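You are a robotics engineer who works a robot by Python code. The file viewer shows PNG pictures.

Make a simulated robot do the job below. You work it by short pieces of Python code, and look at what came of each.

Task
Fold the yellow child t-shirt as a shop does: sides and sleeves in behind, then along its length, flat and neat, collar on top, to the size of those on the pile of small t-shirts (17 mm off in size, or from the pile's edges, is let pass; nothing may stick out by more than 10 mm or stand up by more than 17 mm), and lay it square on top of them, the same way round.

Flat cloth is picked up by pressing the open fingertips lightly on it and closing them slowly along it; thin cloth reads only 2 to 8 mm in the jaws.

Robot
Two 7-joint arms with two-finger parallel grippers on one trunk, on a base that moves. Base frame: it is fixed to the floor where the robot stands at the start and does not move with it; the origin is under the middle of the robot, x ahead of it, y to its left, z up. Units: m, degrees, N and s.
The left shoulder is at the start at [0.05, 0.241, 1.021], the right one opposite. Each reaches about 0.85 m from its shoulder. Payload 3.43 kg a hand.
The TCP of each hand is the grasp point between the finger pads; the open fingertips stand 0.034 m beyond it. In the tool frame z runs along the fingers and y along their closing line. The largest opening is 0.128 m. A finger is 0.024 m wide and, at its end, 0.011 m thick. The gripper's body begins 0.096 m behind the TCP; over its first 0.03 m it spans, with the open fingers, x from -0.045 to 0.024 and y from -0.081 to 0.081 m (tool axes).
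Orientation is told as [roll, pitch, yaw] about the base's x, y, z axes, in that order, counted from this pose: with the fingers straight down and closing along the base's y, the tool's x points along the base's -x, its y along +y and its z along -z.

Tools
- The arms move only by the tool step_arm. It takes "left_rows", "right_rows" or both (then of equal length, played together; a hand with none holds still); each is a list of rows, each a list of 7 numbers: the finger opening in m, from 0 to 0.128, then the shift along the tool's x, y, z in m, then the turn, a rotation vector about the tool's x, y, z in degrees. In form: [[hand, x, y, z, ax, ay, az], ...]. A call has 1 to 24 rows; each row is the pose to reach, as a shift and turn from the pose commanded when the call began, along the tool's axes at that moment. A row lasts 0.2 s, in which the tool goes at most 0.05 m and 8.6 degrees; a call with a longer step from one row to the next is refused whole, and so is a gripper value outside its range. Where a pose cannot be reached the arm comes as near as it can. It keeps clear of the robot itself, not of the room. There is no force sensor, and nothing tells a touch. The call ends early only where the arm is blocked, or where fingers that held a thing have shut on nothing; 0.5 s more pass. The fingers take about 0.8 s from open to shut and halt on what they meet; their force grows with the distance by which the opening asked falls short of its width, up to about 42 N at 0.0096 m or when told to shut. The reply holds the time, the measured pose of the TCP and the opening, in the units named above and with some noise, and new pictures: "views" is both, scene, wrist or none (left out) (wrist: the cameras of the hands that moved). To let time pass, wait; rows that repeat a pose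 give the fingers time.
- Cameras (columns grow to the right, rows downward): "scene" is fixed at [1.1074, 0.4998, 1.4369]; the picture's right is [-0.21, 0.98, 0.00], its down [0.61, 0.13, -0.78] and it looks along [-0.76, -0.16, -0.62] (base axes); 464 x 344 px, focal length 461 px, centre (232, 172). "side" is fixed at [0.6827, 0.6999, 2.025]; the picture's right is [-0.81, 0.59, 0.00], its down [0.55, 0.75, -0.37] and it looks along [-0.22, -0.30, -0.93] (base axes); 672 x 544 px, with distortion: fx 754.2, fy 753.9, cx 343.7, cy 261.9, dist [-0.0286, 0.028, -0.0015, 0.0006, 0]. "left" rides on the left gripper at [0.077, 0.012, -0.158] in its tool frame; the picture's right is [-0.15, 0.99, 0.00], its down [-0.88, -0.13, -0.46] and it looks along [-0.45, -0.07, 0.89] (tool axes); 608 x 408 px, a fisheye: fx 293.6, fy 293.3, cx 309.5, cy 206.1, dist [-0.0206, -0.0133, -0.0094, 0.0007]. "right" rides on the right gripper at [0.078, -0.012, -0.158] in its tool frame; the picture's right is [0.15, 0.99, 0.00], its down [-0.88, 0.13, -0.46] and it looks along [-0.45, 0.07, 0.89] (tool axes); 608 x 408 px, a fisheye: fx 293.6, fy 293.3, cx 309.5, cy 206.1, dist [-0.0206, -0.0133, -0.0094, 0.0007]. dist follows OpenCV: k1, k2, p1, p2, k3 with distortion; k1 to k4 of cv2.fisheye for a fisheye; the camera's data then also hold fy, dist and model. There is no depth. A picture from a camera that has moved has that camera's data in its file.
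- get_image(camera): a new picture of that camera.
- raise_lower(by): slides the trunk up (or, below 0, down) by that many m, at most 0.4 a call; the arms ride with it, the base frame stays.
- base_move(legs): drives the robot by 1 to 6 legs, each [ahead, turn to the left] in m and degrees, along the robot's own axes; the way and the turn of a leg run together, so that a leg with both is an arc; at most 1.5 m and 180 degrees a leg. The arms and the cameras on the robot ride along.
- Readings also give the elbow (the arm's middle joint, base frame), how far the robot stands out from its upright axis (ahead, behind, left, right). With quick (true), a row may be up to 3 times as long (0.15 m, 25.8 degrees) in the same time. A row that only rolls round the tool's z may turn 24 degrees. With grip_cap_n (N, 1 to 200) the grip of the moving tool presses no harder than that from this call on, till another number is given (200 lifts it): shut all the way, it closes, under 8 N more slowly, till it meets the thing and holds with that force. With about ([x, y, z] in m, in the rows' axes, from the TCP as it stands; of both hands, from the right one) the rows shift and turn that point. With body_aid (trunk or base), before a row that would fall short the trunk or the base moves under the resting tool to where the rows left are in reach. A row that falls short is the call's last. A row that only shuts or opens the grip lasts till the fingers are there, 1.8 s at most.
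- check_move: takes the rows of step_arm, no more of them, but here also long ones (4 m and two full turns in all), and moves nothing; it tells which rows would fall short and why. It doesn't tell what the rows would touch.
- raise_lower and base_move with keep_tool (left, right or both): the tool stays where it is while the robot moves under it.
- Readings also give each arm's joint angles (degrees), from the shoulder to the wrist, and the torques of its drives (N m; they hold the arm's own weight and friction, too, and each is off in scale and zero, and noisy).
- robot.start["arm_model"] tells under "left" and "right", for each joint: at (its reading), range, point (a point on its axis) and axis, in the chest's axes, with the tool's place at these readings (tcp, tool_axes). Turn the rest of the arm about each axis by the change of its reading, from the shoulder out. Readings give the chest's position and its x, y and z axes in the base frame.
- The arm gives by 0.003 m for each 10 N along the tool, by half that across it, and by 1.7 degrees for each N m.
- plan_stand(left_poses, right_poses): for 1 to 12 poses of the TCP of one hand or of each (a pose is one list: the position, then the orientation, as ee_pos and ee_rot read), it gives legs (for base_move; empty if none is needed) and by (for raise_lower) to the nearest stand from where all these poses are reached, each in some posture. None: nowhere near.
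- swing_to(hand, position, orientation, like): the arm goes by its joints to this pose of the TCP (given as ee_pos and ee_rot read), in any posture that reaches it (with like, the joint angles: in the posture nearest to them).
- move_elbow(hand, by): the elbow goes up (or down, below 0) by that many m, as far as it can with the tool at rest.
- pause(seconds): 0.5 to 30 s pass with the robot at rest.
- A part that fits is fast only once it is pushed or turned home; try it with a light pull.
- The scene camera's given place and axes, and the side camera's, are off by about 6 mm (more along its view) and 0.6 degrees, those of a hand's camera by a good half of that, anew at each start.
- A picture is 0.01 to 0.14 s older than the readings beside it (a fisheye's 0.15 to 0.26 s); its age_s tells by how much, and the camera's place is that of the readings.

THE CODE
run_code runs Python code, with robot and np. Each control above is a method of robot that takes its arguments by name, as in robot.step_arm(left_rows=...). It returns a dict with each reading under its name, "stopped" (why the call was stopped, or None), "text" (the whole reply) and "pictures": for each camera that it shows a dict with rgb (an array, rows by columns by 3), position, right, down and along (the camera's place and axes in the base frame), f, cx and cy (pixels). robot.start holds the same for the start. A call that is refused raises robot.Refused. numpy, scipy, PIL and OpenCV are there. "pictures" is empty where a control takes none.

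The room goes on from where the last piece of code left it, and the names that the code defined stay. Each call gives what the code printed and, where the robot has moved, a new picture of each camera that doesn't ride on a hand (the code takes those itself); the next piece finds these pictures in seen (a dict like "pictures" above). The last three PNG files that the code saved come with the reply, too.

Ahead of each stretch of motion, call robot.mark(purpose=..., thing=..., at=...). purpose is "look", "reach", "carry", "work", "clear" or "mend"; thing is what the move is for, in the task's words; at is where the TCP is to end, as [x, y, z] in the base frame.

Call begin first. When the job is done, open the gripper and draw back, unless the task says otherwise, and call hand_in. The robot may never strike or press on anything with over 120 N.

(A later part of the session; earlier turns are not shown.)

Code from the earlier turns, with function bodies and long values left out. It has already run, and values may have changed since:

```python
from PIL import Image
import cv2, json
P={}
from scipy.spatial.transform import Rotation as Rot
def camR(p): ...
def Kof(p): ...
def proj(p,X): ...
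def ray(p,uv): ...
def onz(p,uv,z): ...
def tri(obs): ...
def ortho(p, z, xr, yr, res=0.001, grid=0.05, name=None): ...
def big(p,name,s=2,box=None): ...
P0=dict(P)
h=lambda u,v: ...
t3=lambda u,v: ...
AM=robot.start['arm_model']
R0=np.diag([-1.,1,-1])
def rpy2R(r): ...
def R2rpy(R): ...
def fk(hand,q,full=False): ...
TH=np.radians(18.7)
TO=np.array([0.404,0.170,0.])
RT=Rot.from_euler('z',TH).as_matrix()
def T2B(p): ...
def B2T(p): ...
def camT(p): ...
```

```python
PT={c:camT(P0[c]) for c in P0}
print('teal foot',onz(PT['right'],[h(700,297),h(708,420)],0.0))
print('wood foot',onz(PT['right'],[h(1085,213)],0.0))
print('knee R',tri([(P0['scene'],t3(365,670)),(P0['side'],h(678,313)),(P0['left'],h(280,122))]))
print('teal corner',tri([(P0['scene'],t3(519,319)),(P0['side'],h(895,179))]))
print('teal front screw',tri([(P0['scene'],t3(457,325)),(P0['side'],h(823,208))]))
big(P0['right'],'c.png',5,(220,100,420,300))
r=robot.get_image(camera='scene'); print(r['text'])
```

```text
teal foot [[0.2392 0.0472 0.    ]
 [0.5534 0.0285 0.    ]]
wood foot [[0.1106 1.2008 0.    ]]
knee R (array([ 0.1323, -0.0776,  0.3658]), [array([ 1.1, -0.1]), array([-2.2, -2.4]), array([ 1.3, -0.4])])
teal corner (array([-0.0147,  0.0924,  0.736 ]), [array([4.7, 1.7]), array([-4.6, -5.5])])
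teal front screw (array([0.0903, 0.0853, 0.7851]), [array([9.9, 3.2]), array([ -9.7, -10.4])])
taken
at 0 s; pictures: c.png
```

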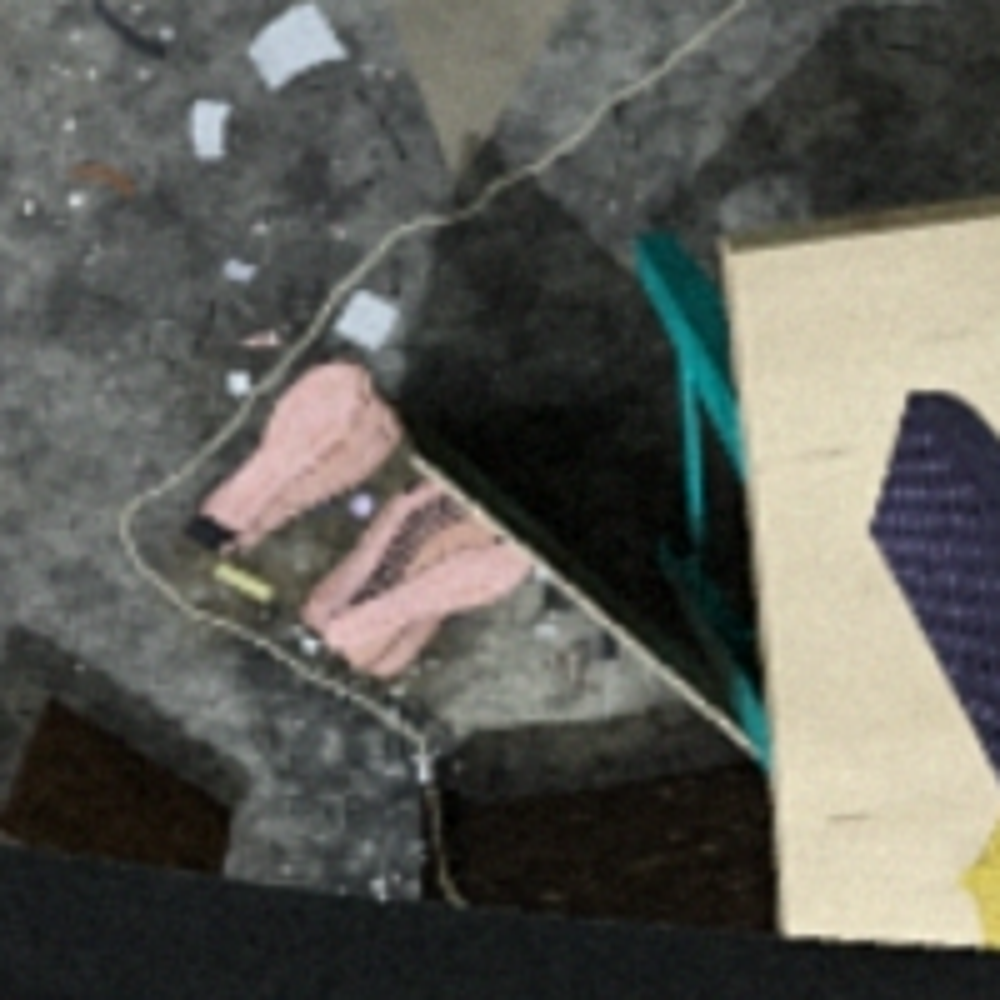

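```python
from scipy.spatial.transform import Slerp
S={'last':robot.start}
CMD={}
def sync(r,hands=('left','right')):
    S['last']=r
    for hd in hands:
        CMD[hd]=dict(p=B2T(r[hd+'_ee_pos']),R=RT.T@rpy2R(r[hd+'_ee_rot']),g=CMD.get(hd,{}).get('g',0.128))
sync(robot.start)
def RY(yaw=0,pitch=0,roll=0): # orientation in table frame
    return rpy2R([roll,pitch,yaw])
def K(p,R,g): return dict(p=np.array(p,float),R=R,g=g)
def lerp(a,b,s):
    R=Slerp([0,1],Rot.from_matrix([a['R'],b['R']]))(float(np.clip(s,0,1))).as_matrix()
    return K(a['p']+(b['p']-a['p'])*s,R,a['g']+(b['g']-a['g'])*s)
def seg(a,b,n,ease=False):
    out=[]
    for i in range(1,n+1):
        s=i/n
        if ease: s=0.5*s+0.5*(0.5-0.5*np.cos(np.pi*s))
        out.append(lerp(a,b,s))
    return out
def torows(c,poses):
    rows=[]
    for k in poses:
        d=c['R'].T@(k['p']-c['p']); rv=Rot.from_matrix(c['R'].T@k['R']).as_rotvec(degrees=True)
        rows.append([float(np.clip(k['g'],0,0.128))]+[float(x) for x in d]+[float(x) for x in rv])
    return rows
def status(r=None):
    r=r or S['last']
    for hd in ['left','right']:
        p=B2T(r[hd+'_ee_pos']); 
        print(hd,'T',p,'err',np.round((p-CMD[hd]['p'])*1000,1),'rpy',np.round(R2rpy(RT.T@rpy2R(r[hd+'_ee_rot'])),1),'w',r[hd+'_gripper_width'],'q',r[hd+'_joint angles'],'elb',B2T(r[hd+'_elbow']))
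    b=r['robot x, y, heading']; print('t',r['t'],'base T',B2T([b[0],b[1],0])[:2],round(b[2]-np.degrees(TH),1),'chest z',r['chest position'][2],'out',r['stands out'],'stopped',r['stopped'])
def play(L=None,R=None,views='none',**kw):
    n=len(L or R); i=0
    nch=int(np.ceil(n/24)); sz=int(np.ceil(n/nch))
    while i<n:
        a={}
        if L: a['left_rows']=torows(CMD['left'],L[i:i+sz])
        if R: a['right_rows']=torows(CMD['right'],R[i:i+sz])
        r=robot.step_arm(**a,views=views if i+sz>=n else 'none',**kw); S['last']=r
        if L: CMD['left']=dict(L[min(i+sz,n)-1])
        if R: CMD['right']=dict(R[min(i+sz,n)-1])
        if r['stopped']:
            print('STOPPED',r['stopped'],r['text']); sync(r,[x for x,y in (('left',L),('right',R)) if y]); return r
        i+=sz
    return r
def chk(L=None,R=None):
    a={}
    def sub(x):
        if len(x)<=24: return x
        return [x[int(round(j))] for j in np.linspace(0,len(x)-1,24)]
    if L: a['left_rows']=torows(CMD['left'],sub(L))
    if R: a['right_rows']=torows(CMD['right'],sub(R))
    r=robot.check_move(**a); print(r['text']); return r
def snap(cams=('scene','side','left','right')):
    return {c:camT(robot.get_image(camera=c)['pictures'][c]) for c in cams}
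def mark(purpose,thing,p): robot.mark(purpose=purpose,thing=thing,at=[float(x) for x in T2B(p)])
print(robot.get_image(camera='left').keys())
Lk=K(B2T([0.36,0.21,1.06]),RT.T@rpy2R([0,0,0]),0.128)
Rk=K(B2T([0.36,-0.19,1.06]),RT.T@rpy2R([0,0,0]),0.128)
r=chk(seg(CMD['left'],Lk,8),seg(CMD['right'],Rk,8)); print(r.keys())
```

```text
dict_keys(['stopped', 'text', 'taken', 'pictures'])
every row is in reach
dict_keys(['stopped', 'text', 'every row is in reach', 'pictures'])
at 0 s; pictures: scene, side
```

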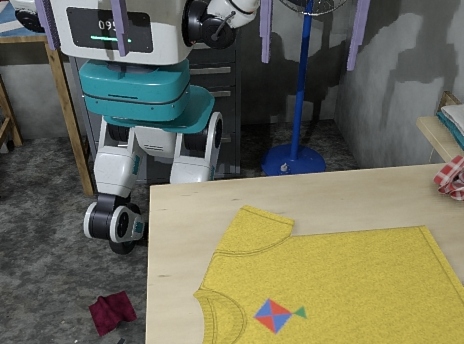

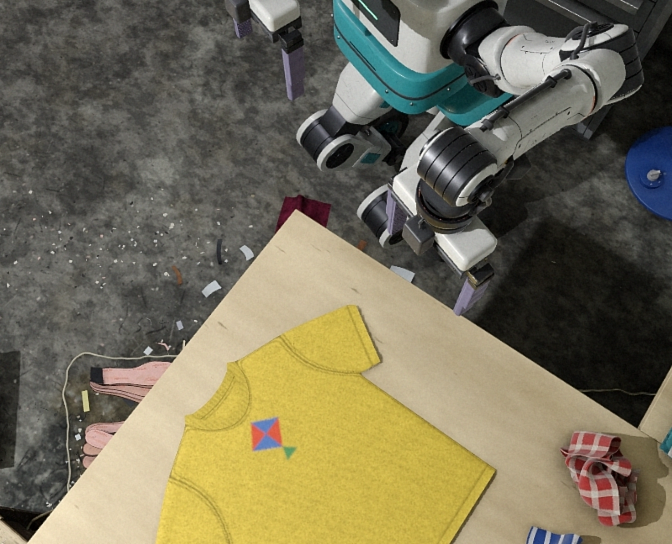

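```python
mark('reach','yellow child t-shirt',Lk['p'])
r=robot.raise_lower(by=0.17,keep_tool='both'); sync(r); status()
r=play(seg(CMD['left'],Lk,9,True),seg(CMD['right'],Rk,9,True)); status()
P1=snap()
big(P1['left'],'a.png');big(P1['right'],'b.png')
```

```text
left T [0.0788 0.2911 1.1314] err [0. 0. 0.] rpy [ -0.2   0.  -18.9] w 0.128 q [-4.4, 128.7, 2.7, 94.4, 128.5, -84.9, 4.9] elb [-0.2018  0.3988  1.382 ]
right T [-0.0688 -0.0851  1.1084] err [0. 0. 0.] rpy [  0.1   0.1 -18.6] w 0.128 q [145.0, -6.7, -122.2, 87.6, -27.6, 69.3, -115.7] elb [-0.2758 -0.2846  1.434 ]
t 3.0 base T [-0.4379 -0.0316] -18.6 chest z 1.1892 out [0.43, 0.28, 0.55, 0.3] stopped None
left T [-0.0292  0.0516  1.06  ] err [-0.3 -0.4  0. ] rpy [  0.1   0.1 -18.9] w 0.128 q [-32.8, 137.2, 44.1, 122.4, 123.7, -71.3, 57.0] elb [-0.1145  0.3259  1.383 ]
right T [-0.157  -0.3271  1.0603] err [ 0.1 -0.3  0.3] rpy [  0.2  -0.1 -18.5] w 0.128 q [138.8, 44.2, -125.1, 122.0, -60.0, 75.7, -116.9] elb [-0.3784 -0.5222  1.36  ]
t 5.2 base T [-0.4379 -0.0316] -18.6 chest z 1.1914 out [0.41, 0.28, 0.51, 0.52] stopped None
at 5 s; pictures: scene, side, a.png, b.png
```

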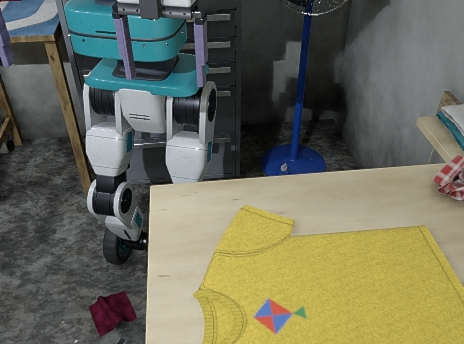

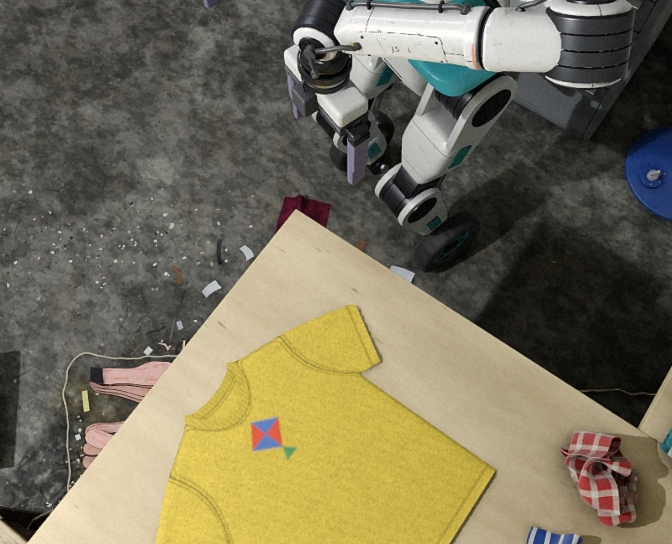

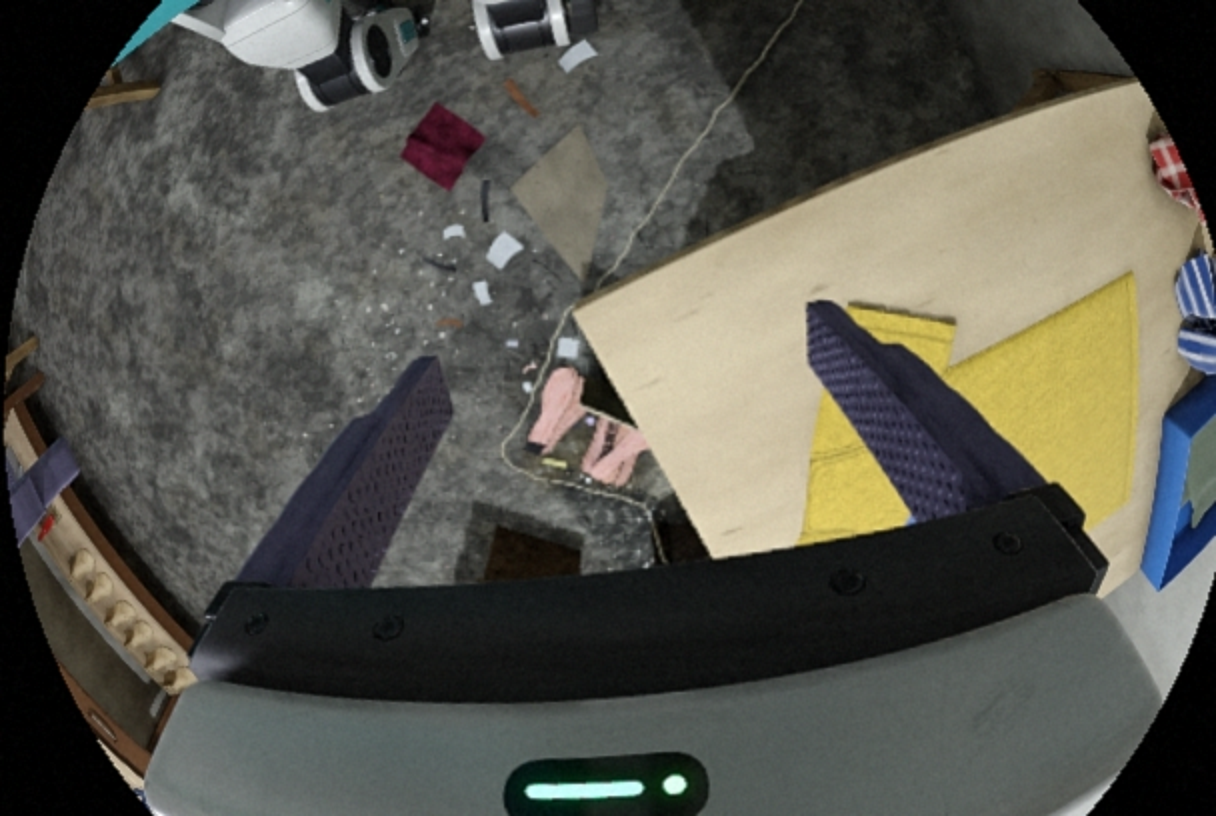

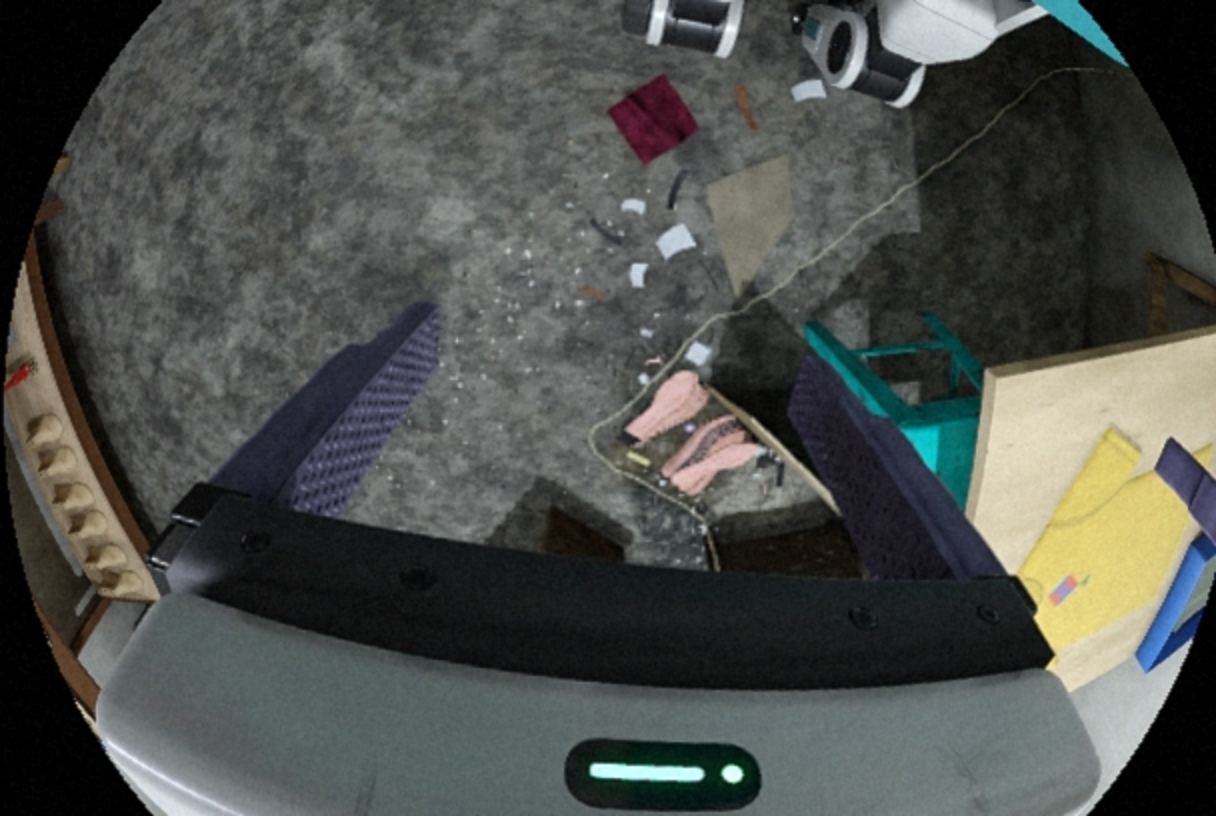

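```python
print('hip',tri([(seen['scene'],(213,104)),(seen['side'],(492,105))]))
mark('reach','yellow child t-shirt',[-0.25,0.68,1.06])
r=robot.base_move(legs=[[0.0,79.0],[0.34,0]]); sync(r); status(); print(r['text'])
P2=snap()
big(P2['left'],'a.png');big(P2['right'],'b.png')
```

```text
hip (array([-0.065 ,  0.1885,  0.7316]), [array([0.1, 0.1]), array([-0.1, -0.1])])
left T [-0.2721  0.6758  1.0599] err [0. 0. 0.] rpy [ 0.1  0.  60.1] w 0.128 q [-32.6, 137.1, 43.9, 122.5, 123.6, -71.1, 57.3] elb [-0.558   0.6439  1.383 ]
right T [0.0739 0.4754 1.061 ] err [0. 0. 0.] rpy [ 0.1  0.  60. ] w 0.128 q [138.9, 44.1, -125.0, 121.9, -59.9, 75.8, -116.7] elb [0.2211 0.2197 1.36  ]
t 11.1 base T [-0.2709  0.2564] 59.9 chest z 1.1914 out [0.41, 0.28, 0.51, 0.52] stopped None
t: 11.1
left_ee_pos: [-0.0704, 0.7229, 1.0599]
left_ee_rot: [0.1, 0.0, 78.8]
left_gripper_width: 0.128
left_joint angles: [-32.6, 137.1, 43.9, 122.5, 123.6, -71.1, 57.3]
left_joint torques: [9.55, 3.64, 4.78, -2.69, 0.13, 0.16, 0.01]
left_elbow: [-0.331, 0.601, 1.383]
right_ee_pos: [0.3216, 0.644, 1.061]
right_ee_rot: [0.1, 0.0, 78.7]
right_gripper_width: 0.128
right_joint angles: [138.9, 44.1, -125.0, 121.9, -59.9, 75.8, -116.7]
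right_joint torques: [9.64, -2.0, 4.84, -3.79, 0.1, 0.13, 0.02]
right_elbow: [0.543, 0.449, 1.36]
trunk travel left (down, up): [-0.363, 0.038]
robot x, y, heading: [0.0652, 0.326, 78.6]
stands out: [0.41, 0.28, 0.51, 0.52]
chest position: [0.0646, 0.3286, 1.1914]
chest axes: [[0.1971, 0.9804, -0.0003], [-0.9804, 0.1971, 0.0], [0.0001, 0.0003, 1.0]]
at 11 s; pictures: scene, side, a.png, b.png
```

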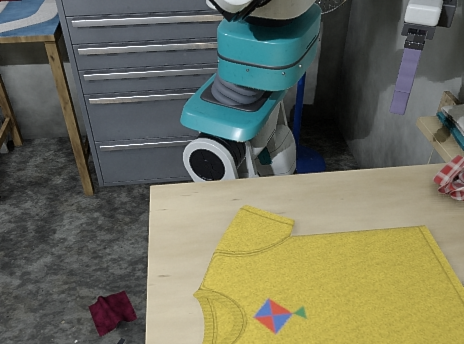

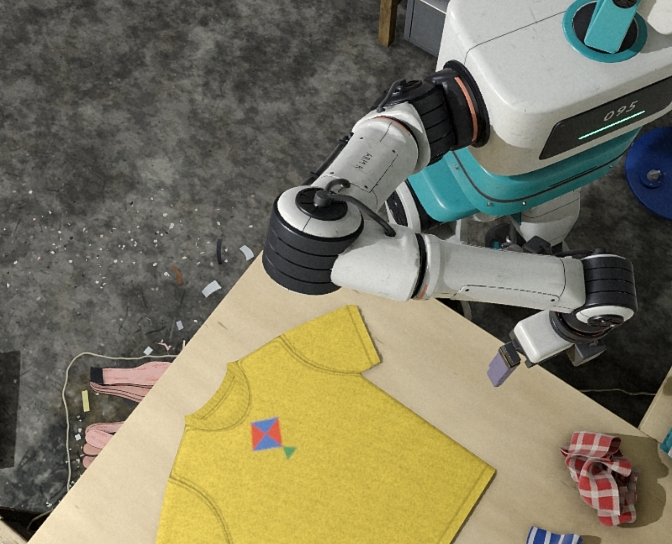

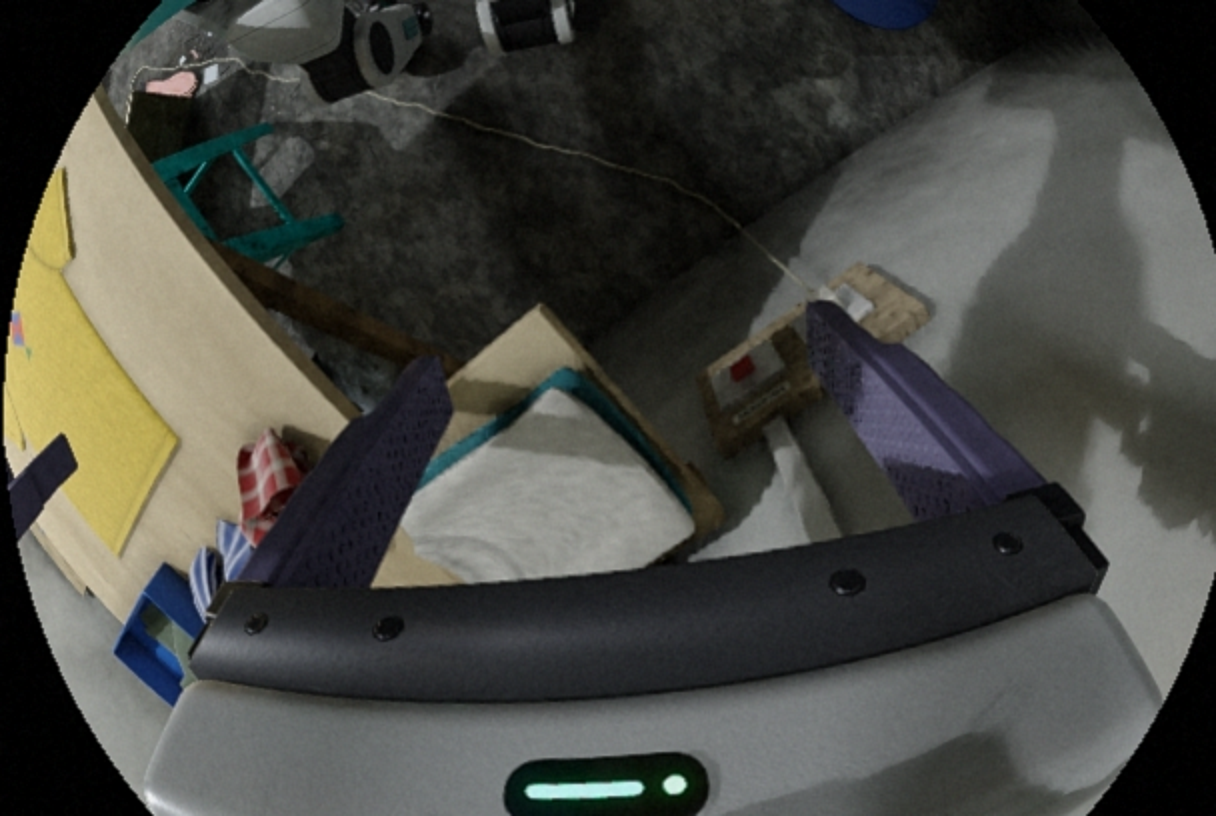

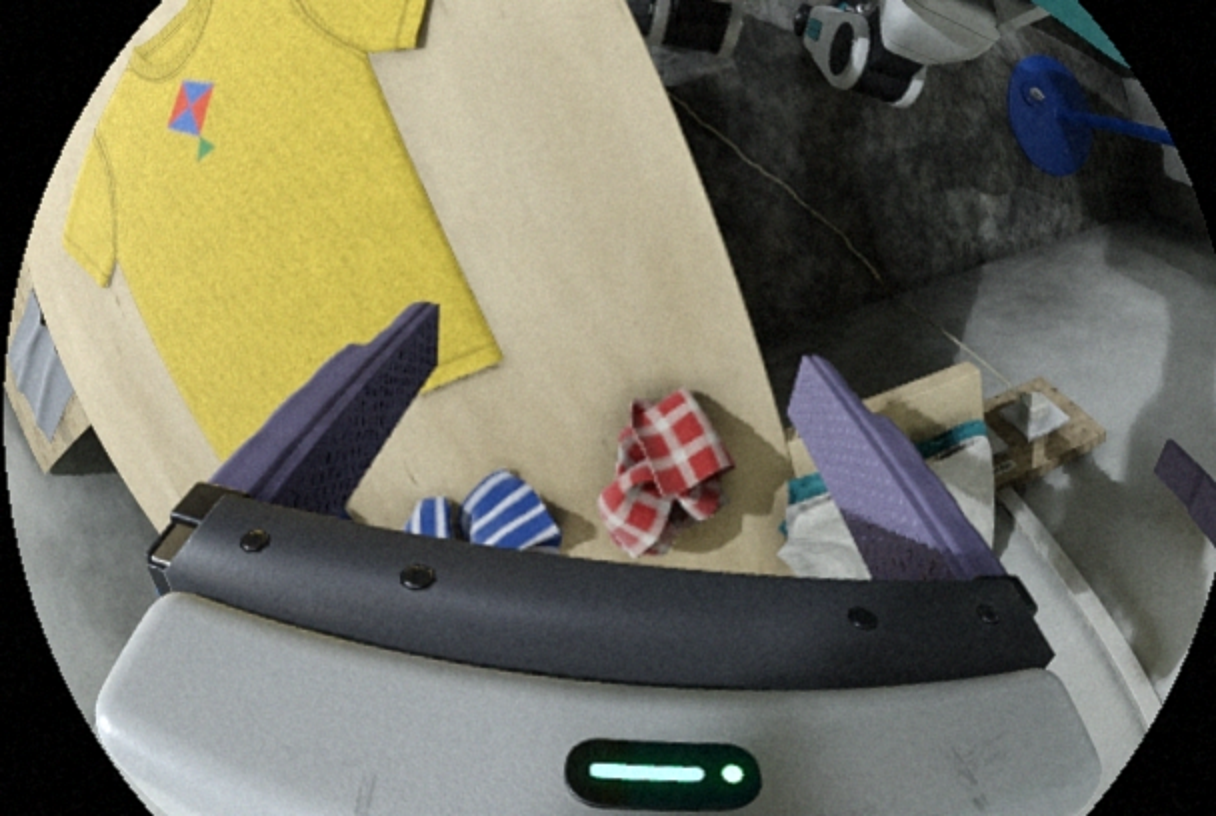

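```python
def avgsnap(c,n=6):
    ps=[robot.get_image(camera=c)['pictures'][c] for i in range(n)]
    p=dict(ps[0]); p['rgb']=np.mean([q['rgb'].astype(np.float32) for q in ps],0).round().astype(np.uint8)
    for k in ['position','right','down','along']: p[k]=np.mean([q[k] for q in ps],0)
    return camT(p)
P2={c:avgsnap(c) for c in ['left','right','side','scene']}
big(P2['left'],'a.png',6,(180,140,380,300)); big(P2['right'],'b.png',8,(370,170,530,300)); big(P2['right'],'c.png',7,(0,100,120,260))
```

```text
at 11 s; pictures: a.png, b.png, c.png
```

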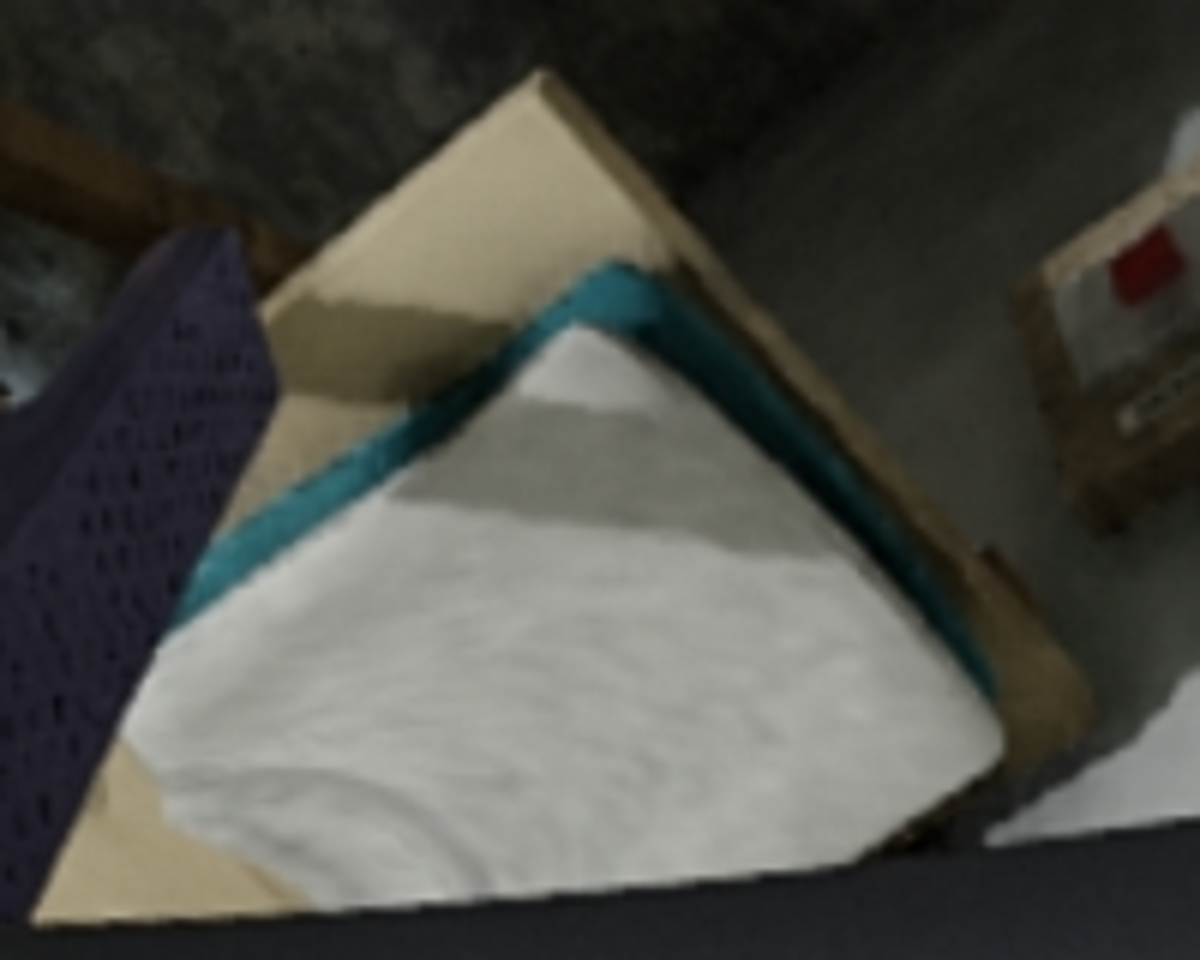

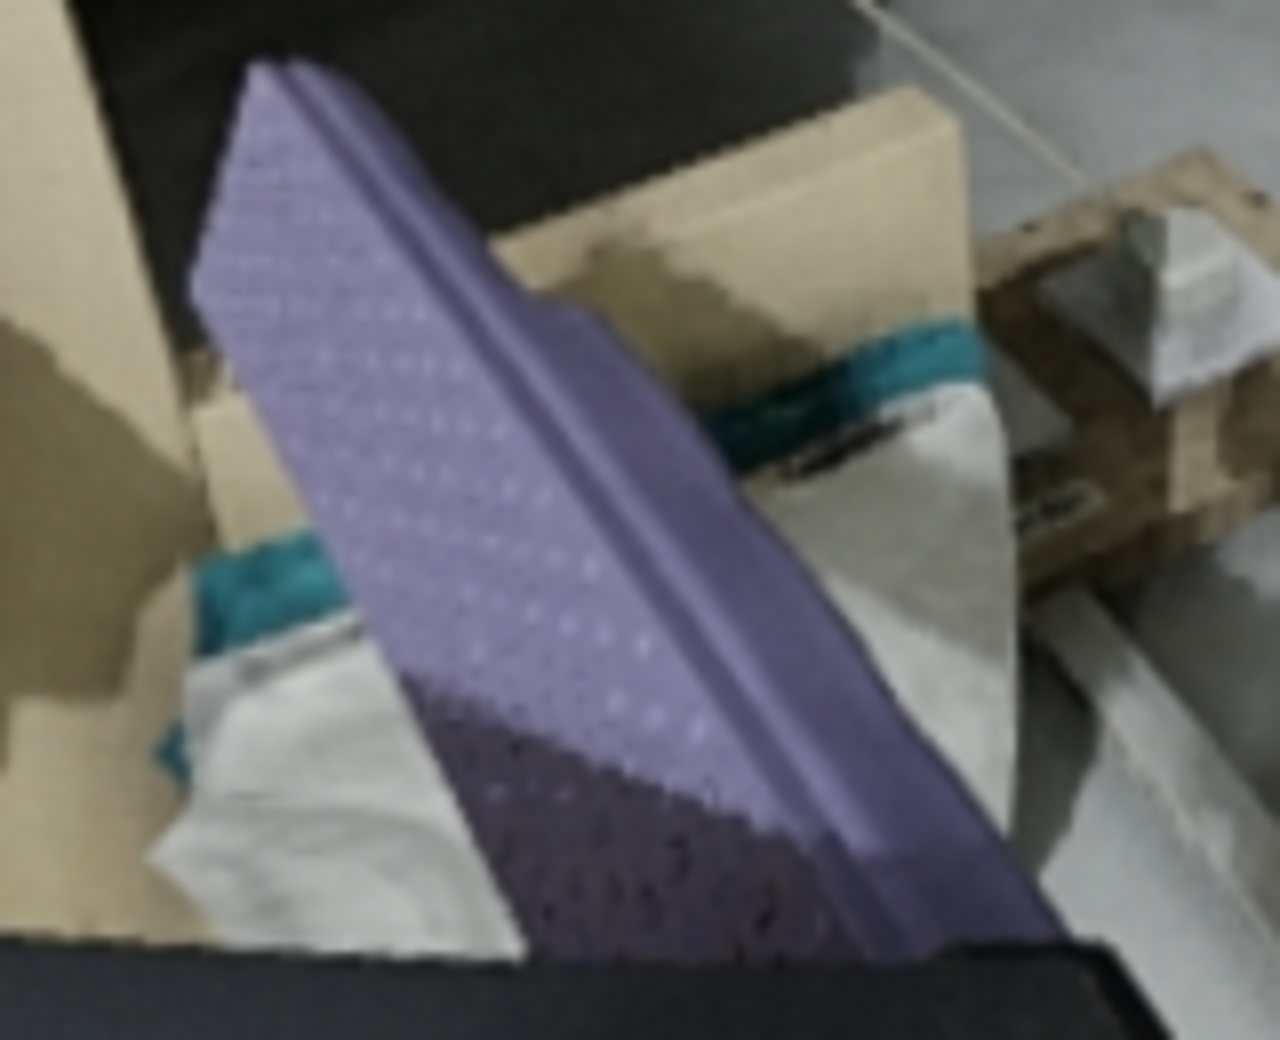

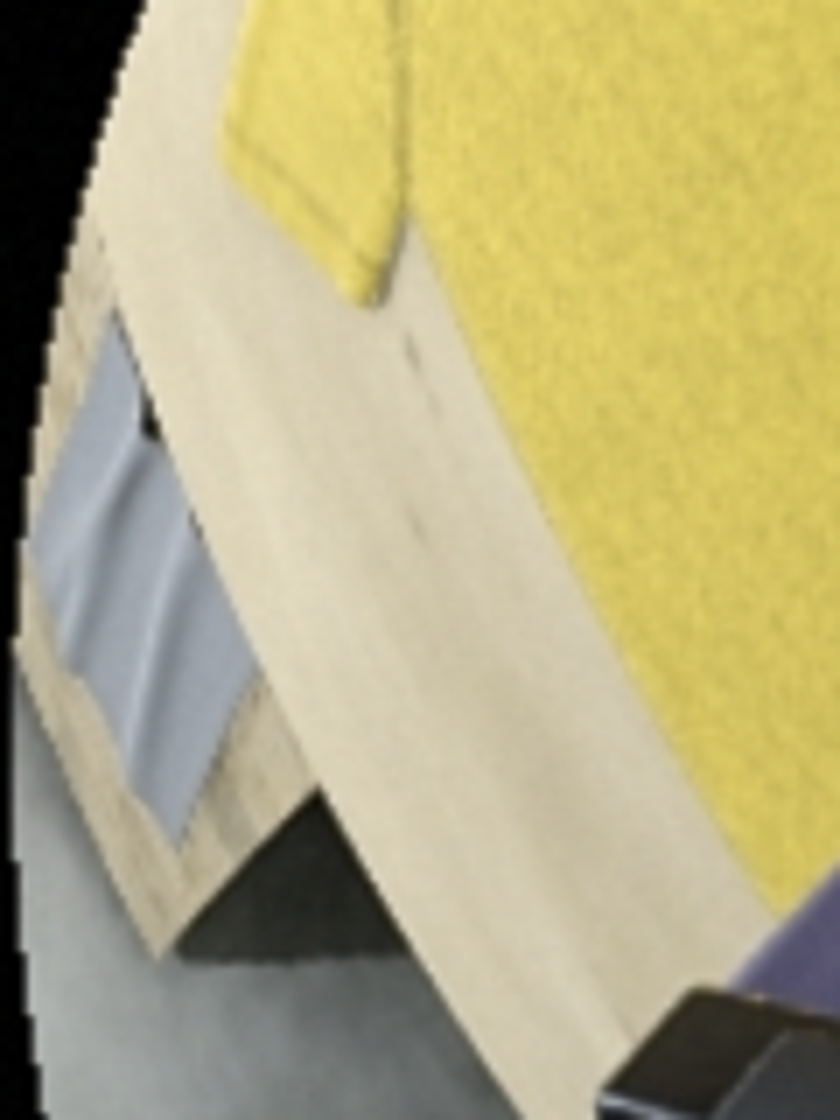

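```python
def cr(box,s): return lambda u,v:(box[0]+(u+0.5)/s-0.5,box[1]+(v+0.5)/s-0.5)
la=cr((180,140),6); rb=cr((370,170),8); sc=cr((384,60),8); l0=cr((440,0),5)
print('shelf corner',tri([(P2['left'],la(541,82)),(P2['right'],rb(957,120)),(PT['scene'],sc(280,457))]))
print('white corner',tri([(P2['left'],la(578,328)),(P2['right'],rb(993,402)),(PT['scene'],sc(465,378))]))
print('collar tip',tri([(P2['left'],la(165,812)),(P2['right'],rb(150,857)),(PT['left'],l0(430,55))]))
for c in ['left','right']: ortho(P2[c],0.83,(-0.25,0.1),(0.65,1.0),res=0.0004,grid=0.02,name=f'o_{c}.png')
ortho(P2['right'],0.803,(-0.05,0.75),(0.0,0.8),res=0.0008,name='a.png');
```

```text
shelf corner (array([-0.1938,  0.6817,  0.7996]), [array([0.5, 3.9]), array([ 1. , -0.7]), array([-1.8,  0.6])])
white corner (array([-0.1737,  0.7261,  0.8399]), [array([0.7, 2.7]), array([-0.1, -1.4]), array([-0.7, -0. ])])
collar tip (array([0.0356, 0.7684, 0.8358]), [array([0.3, 3. ]), array([ 2.3, -0.9]), array([-1.5,  1.2])])
at 11 s; pictures: o_left.png, o_right.png, a.png
```

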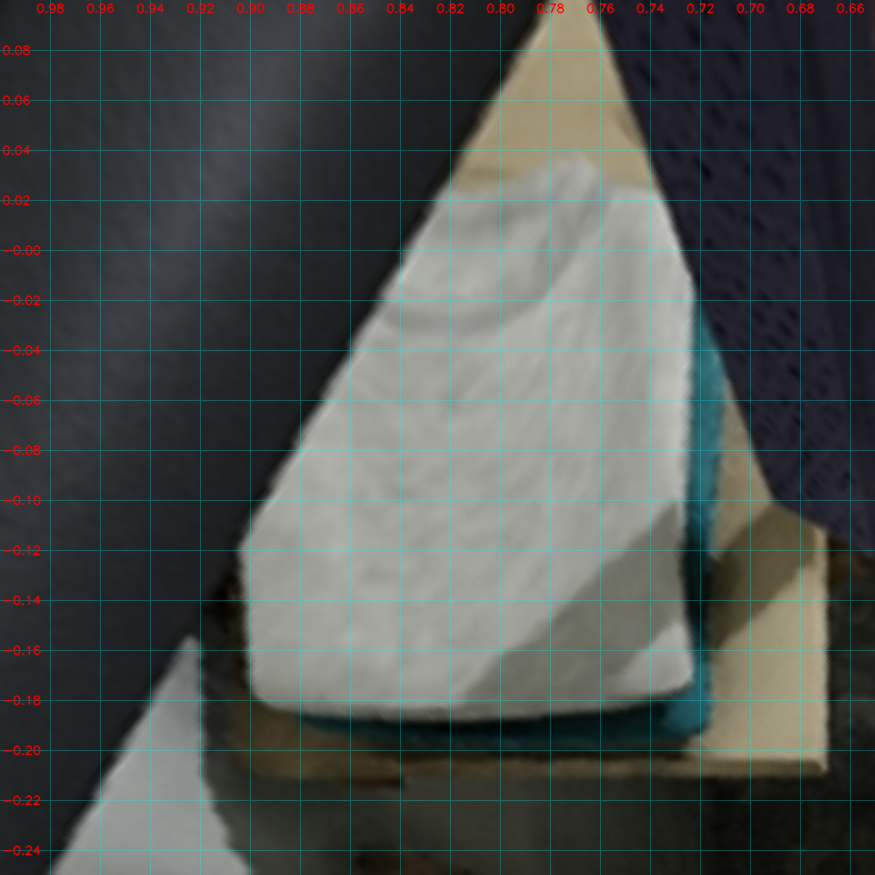

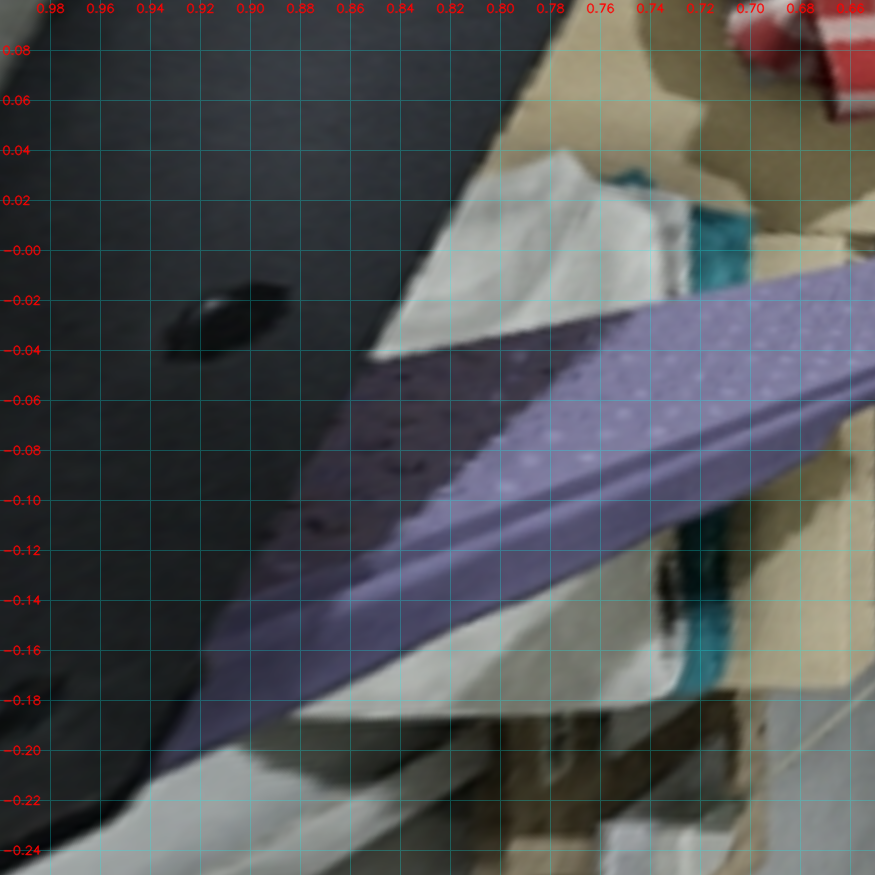

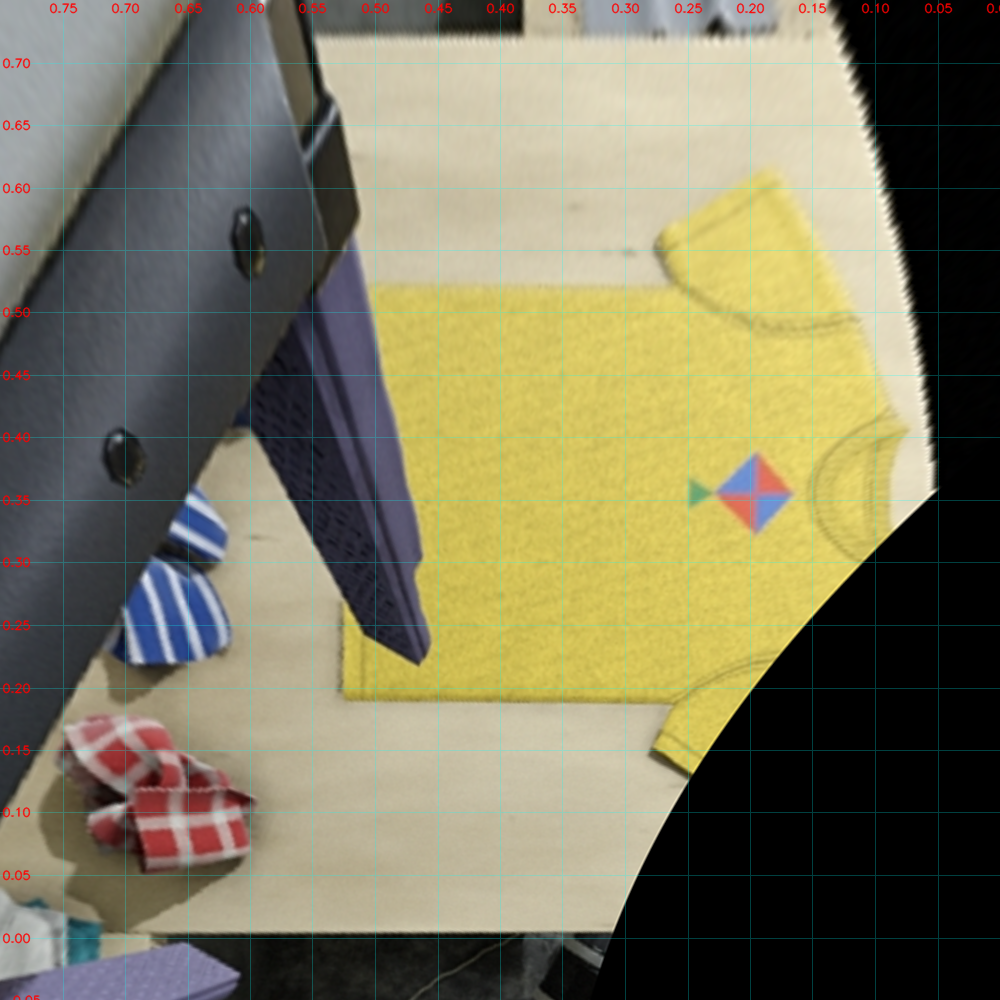

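```python
b=S['last']['robot x, y, heading']; bT=B2T([b[0],b[1],0])
corners=np.array([[-0.183,0.724,0.835],[-0.183,0.90,0.835],[0.025,0.90,0.835],[0.025,0.724,0.835]])
ims=[]
for d in [-10,-20,-30,-40,-50,-60]:
    Rz=Rot.from_euler('z',d,degrees=True).as_matrix(); q=dict(P2['left'])
    q['position']=Rz@(q['position']-bT)+bT
    for k in ['right','down','along']: q[k]=Rz@q[k]
    im=P2['left']['rgb'].copy(); cv2.polylines(im,[proj(q,corners).astype(np.int32)],True,(255,0,0),2); cv2.putText(im,str(d),(20,30),0,1,(255,255,0),2); ims.append(im)
Image.fromarray(np.vstack([np.hstack(ims[:3]),np.hstack(ims[3:])])).save('a.png')
```

```text
at 11 s; pictures: a.png
```

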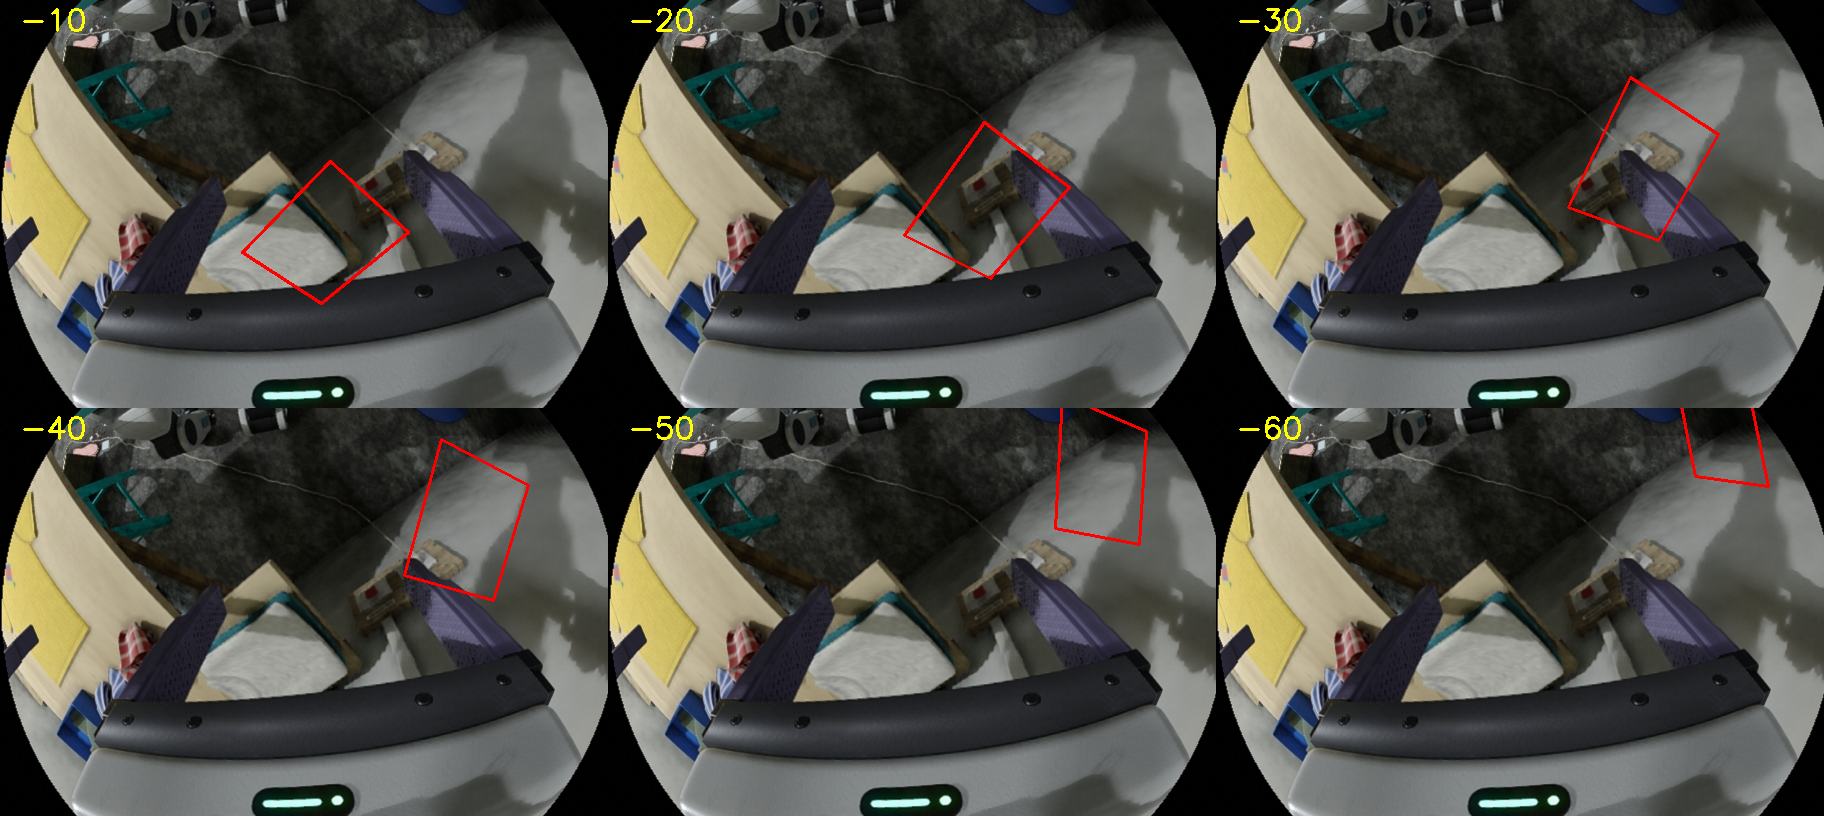

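```python
mark('reach','yellow child t-shirt',[0.0,0.575,1.06])
r=robot.base_move(legs=[[0.0,-39.0]]); sync(r); status()
P3={c:avgsnap(c) for c in ['left','right']}
big(P3['left'],'a.png');big(P3['right'],'b.png')
ortho(P3['left'],0.835,(-0.25,0.1),(0.65,1.0),res=0.0004,grid=0.02,name='c.png');
```

```text
left T [-0.0111  0.5854  1.0598] err [0. 0. 0.] rpy [ 0.1  0.  21.4] w 0.128 q [-32.6, 137.1, 43.8, 122.5, 123.6, -71.1, 57.3] elb [-0.2534  0.7393  1.383 ]
right T [0.1337 0.2125 1.0611] err [0. 0. 0.] rpy [ 0.1 -0.1 21.3] w 0.128 q [138.8, 44.1, -125.0, 121.9, -60.0, 75.8, -116.7] elb [ 0.0885 -0.0785  1.36  ]
t 13.4 base T [-0.2717  0.2578] 21.2 chest z 1.1914 out [0.41, 0.28, 0.51, 0.52] stopped None
at 13 s; pictures: scene, side, a.png, b.png, c.png
```

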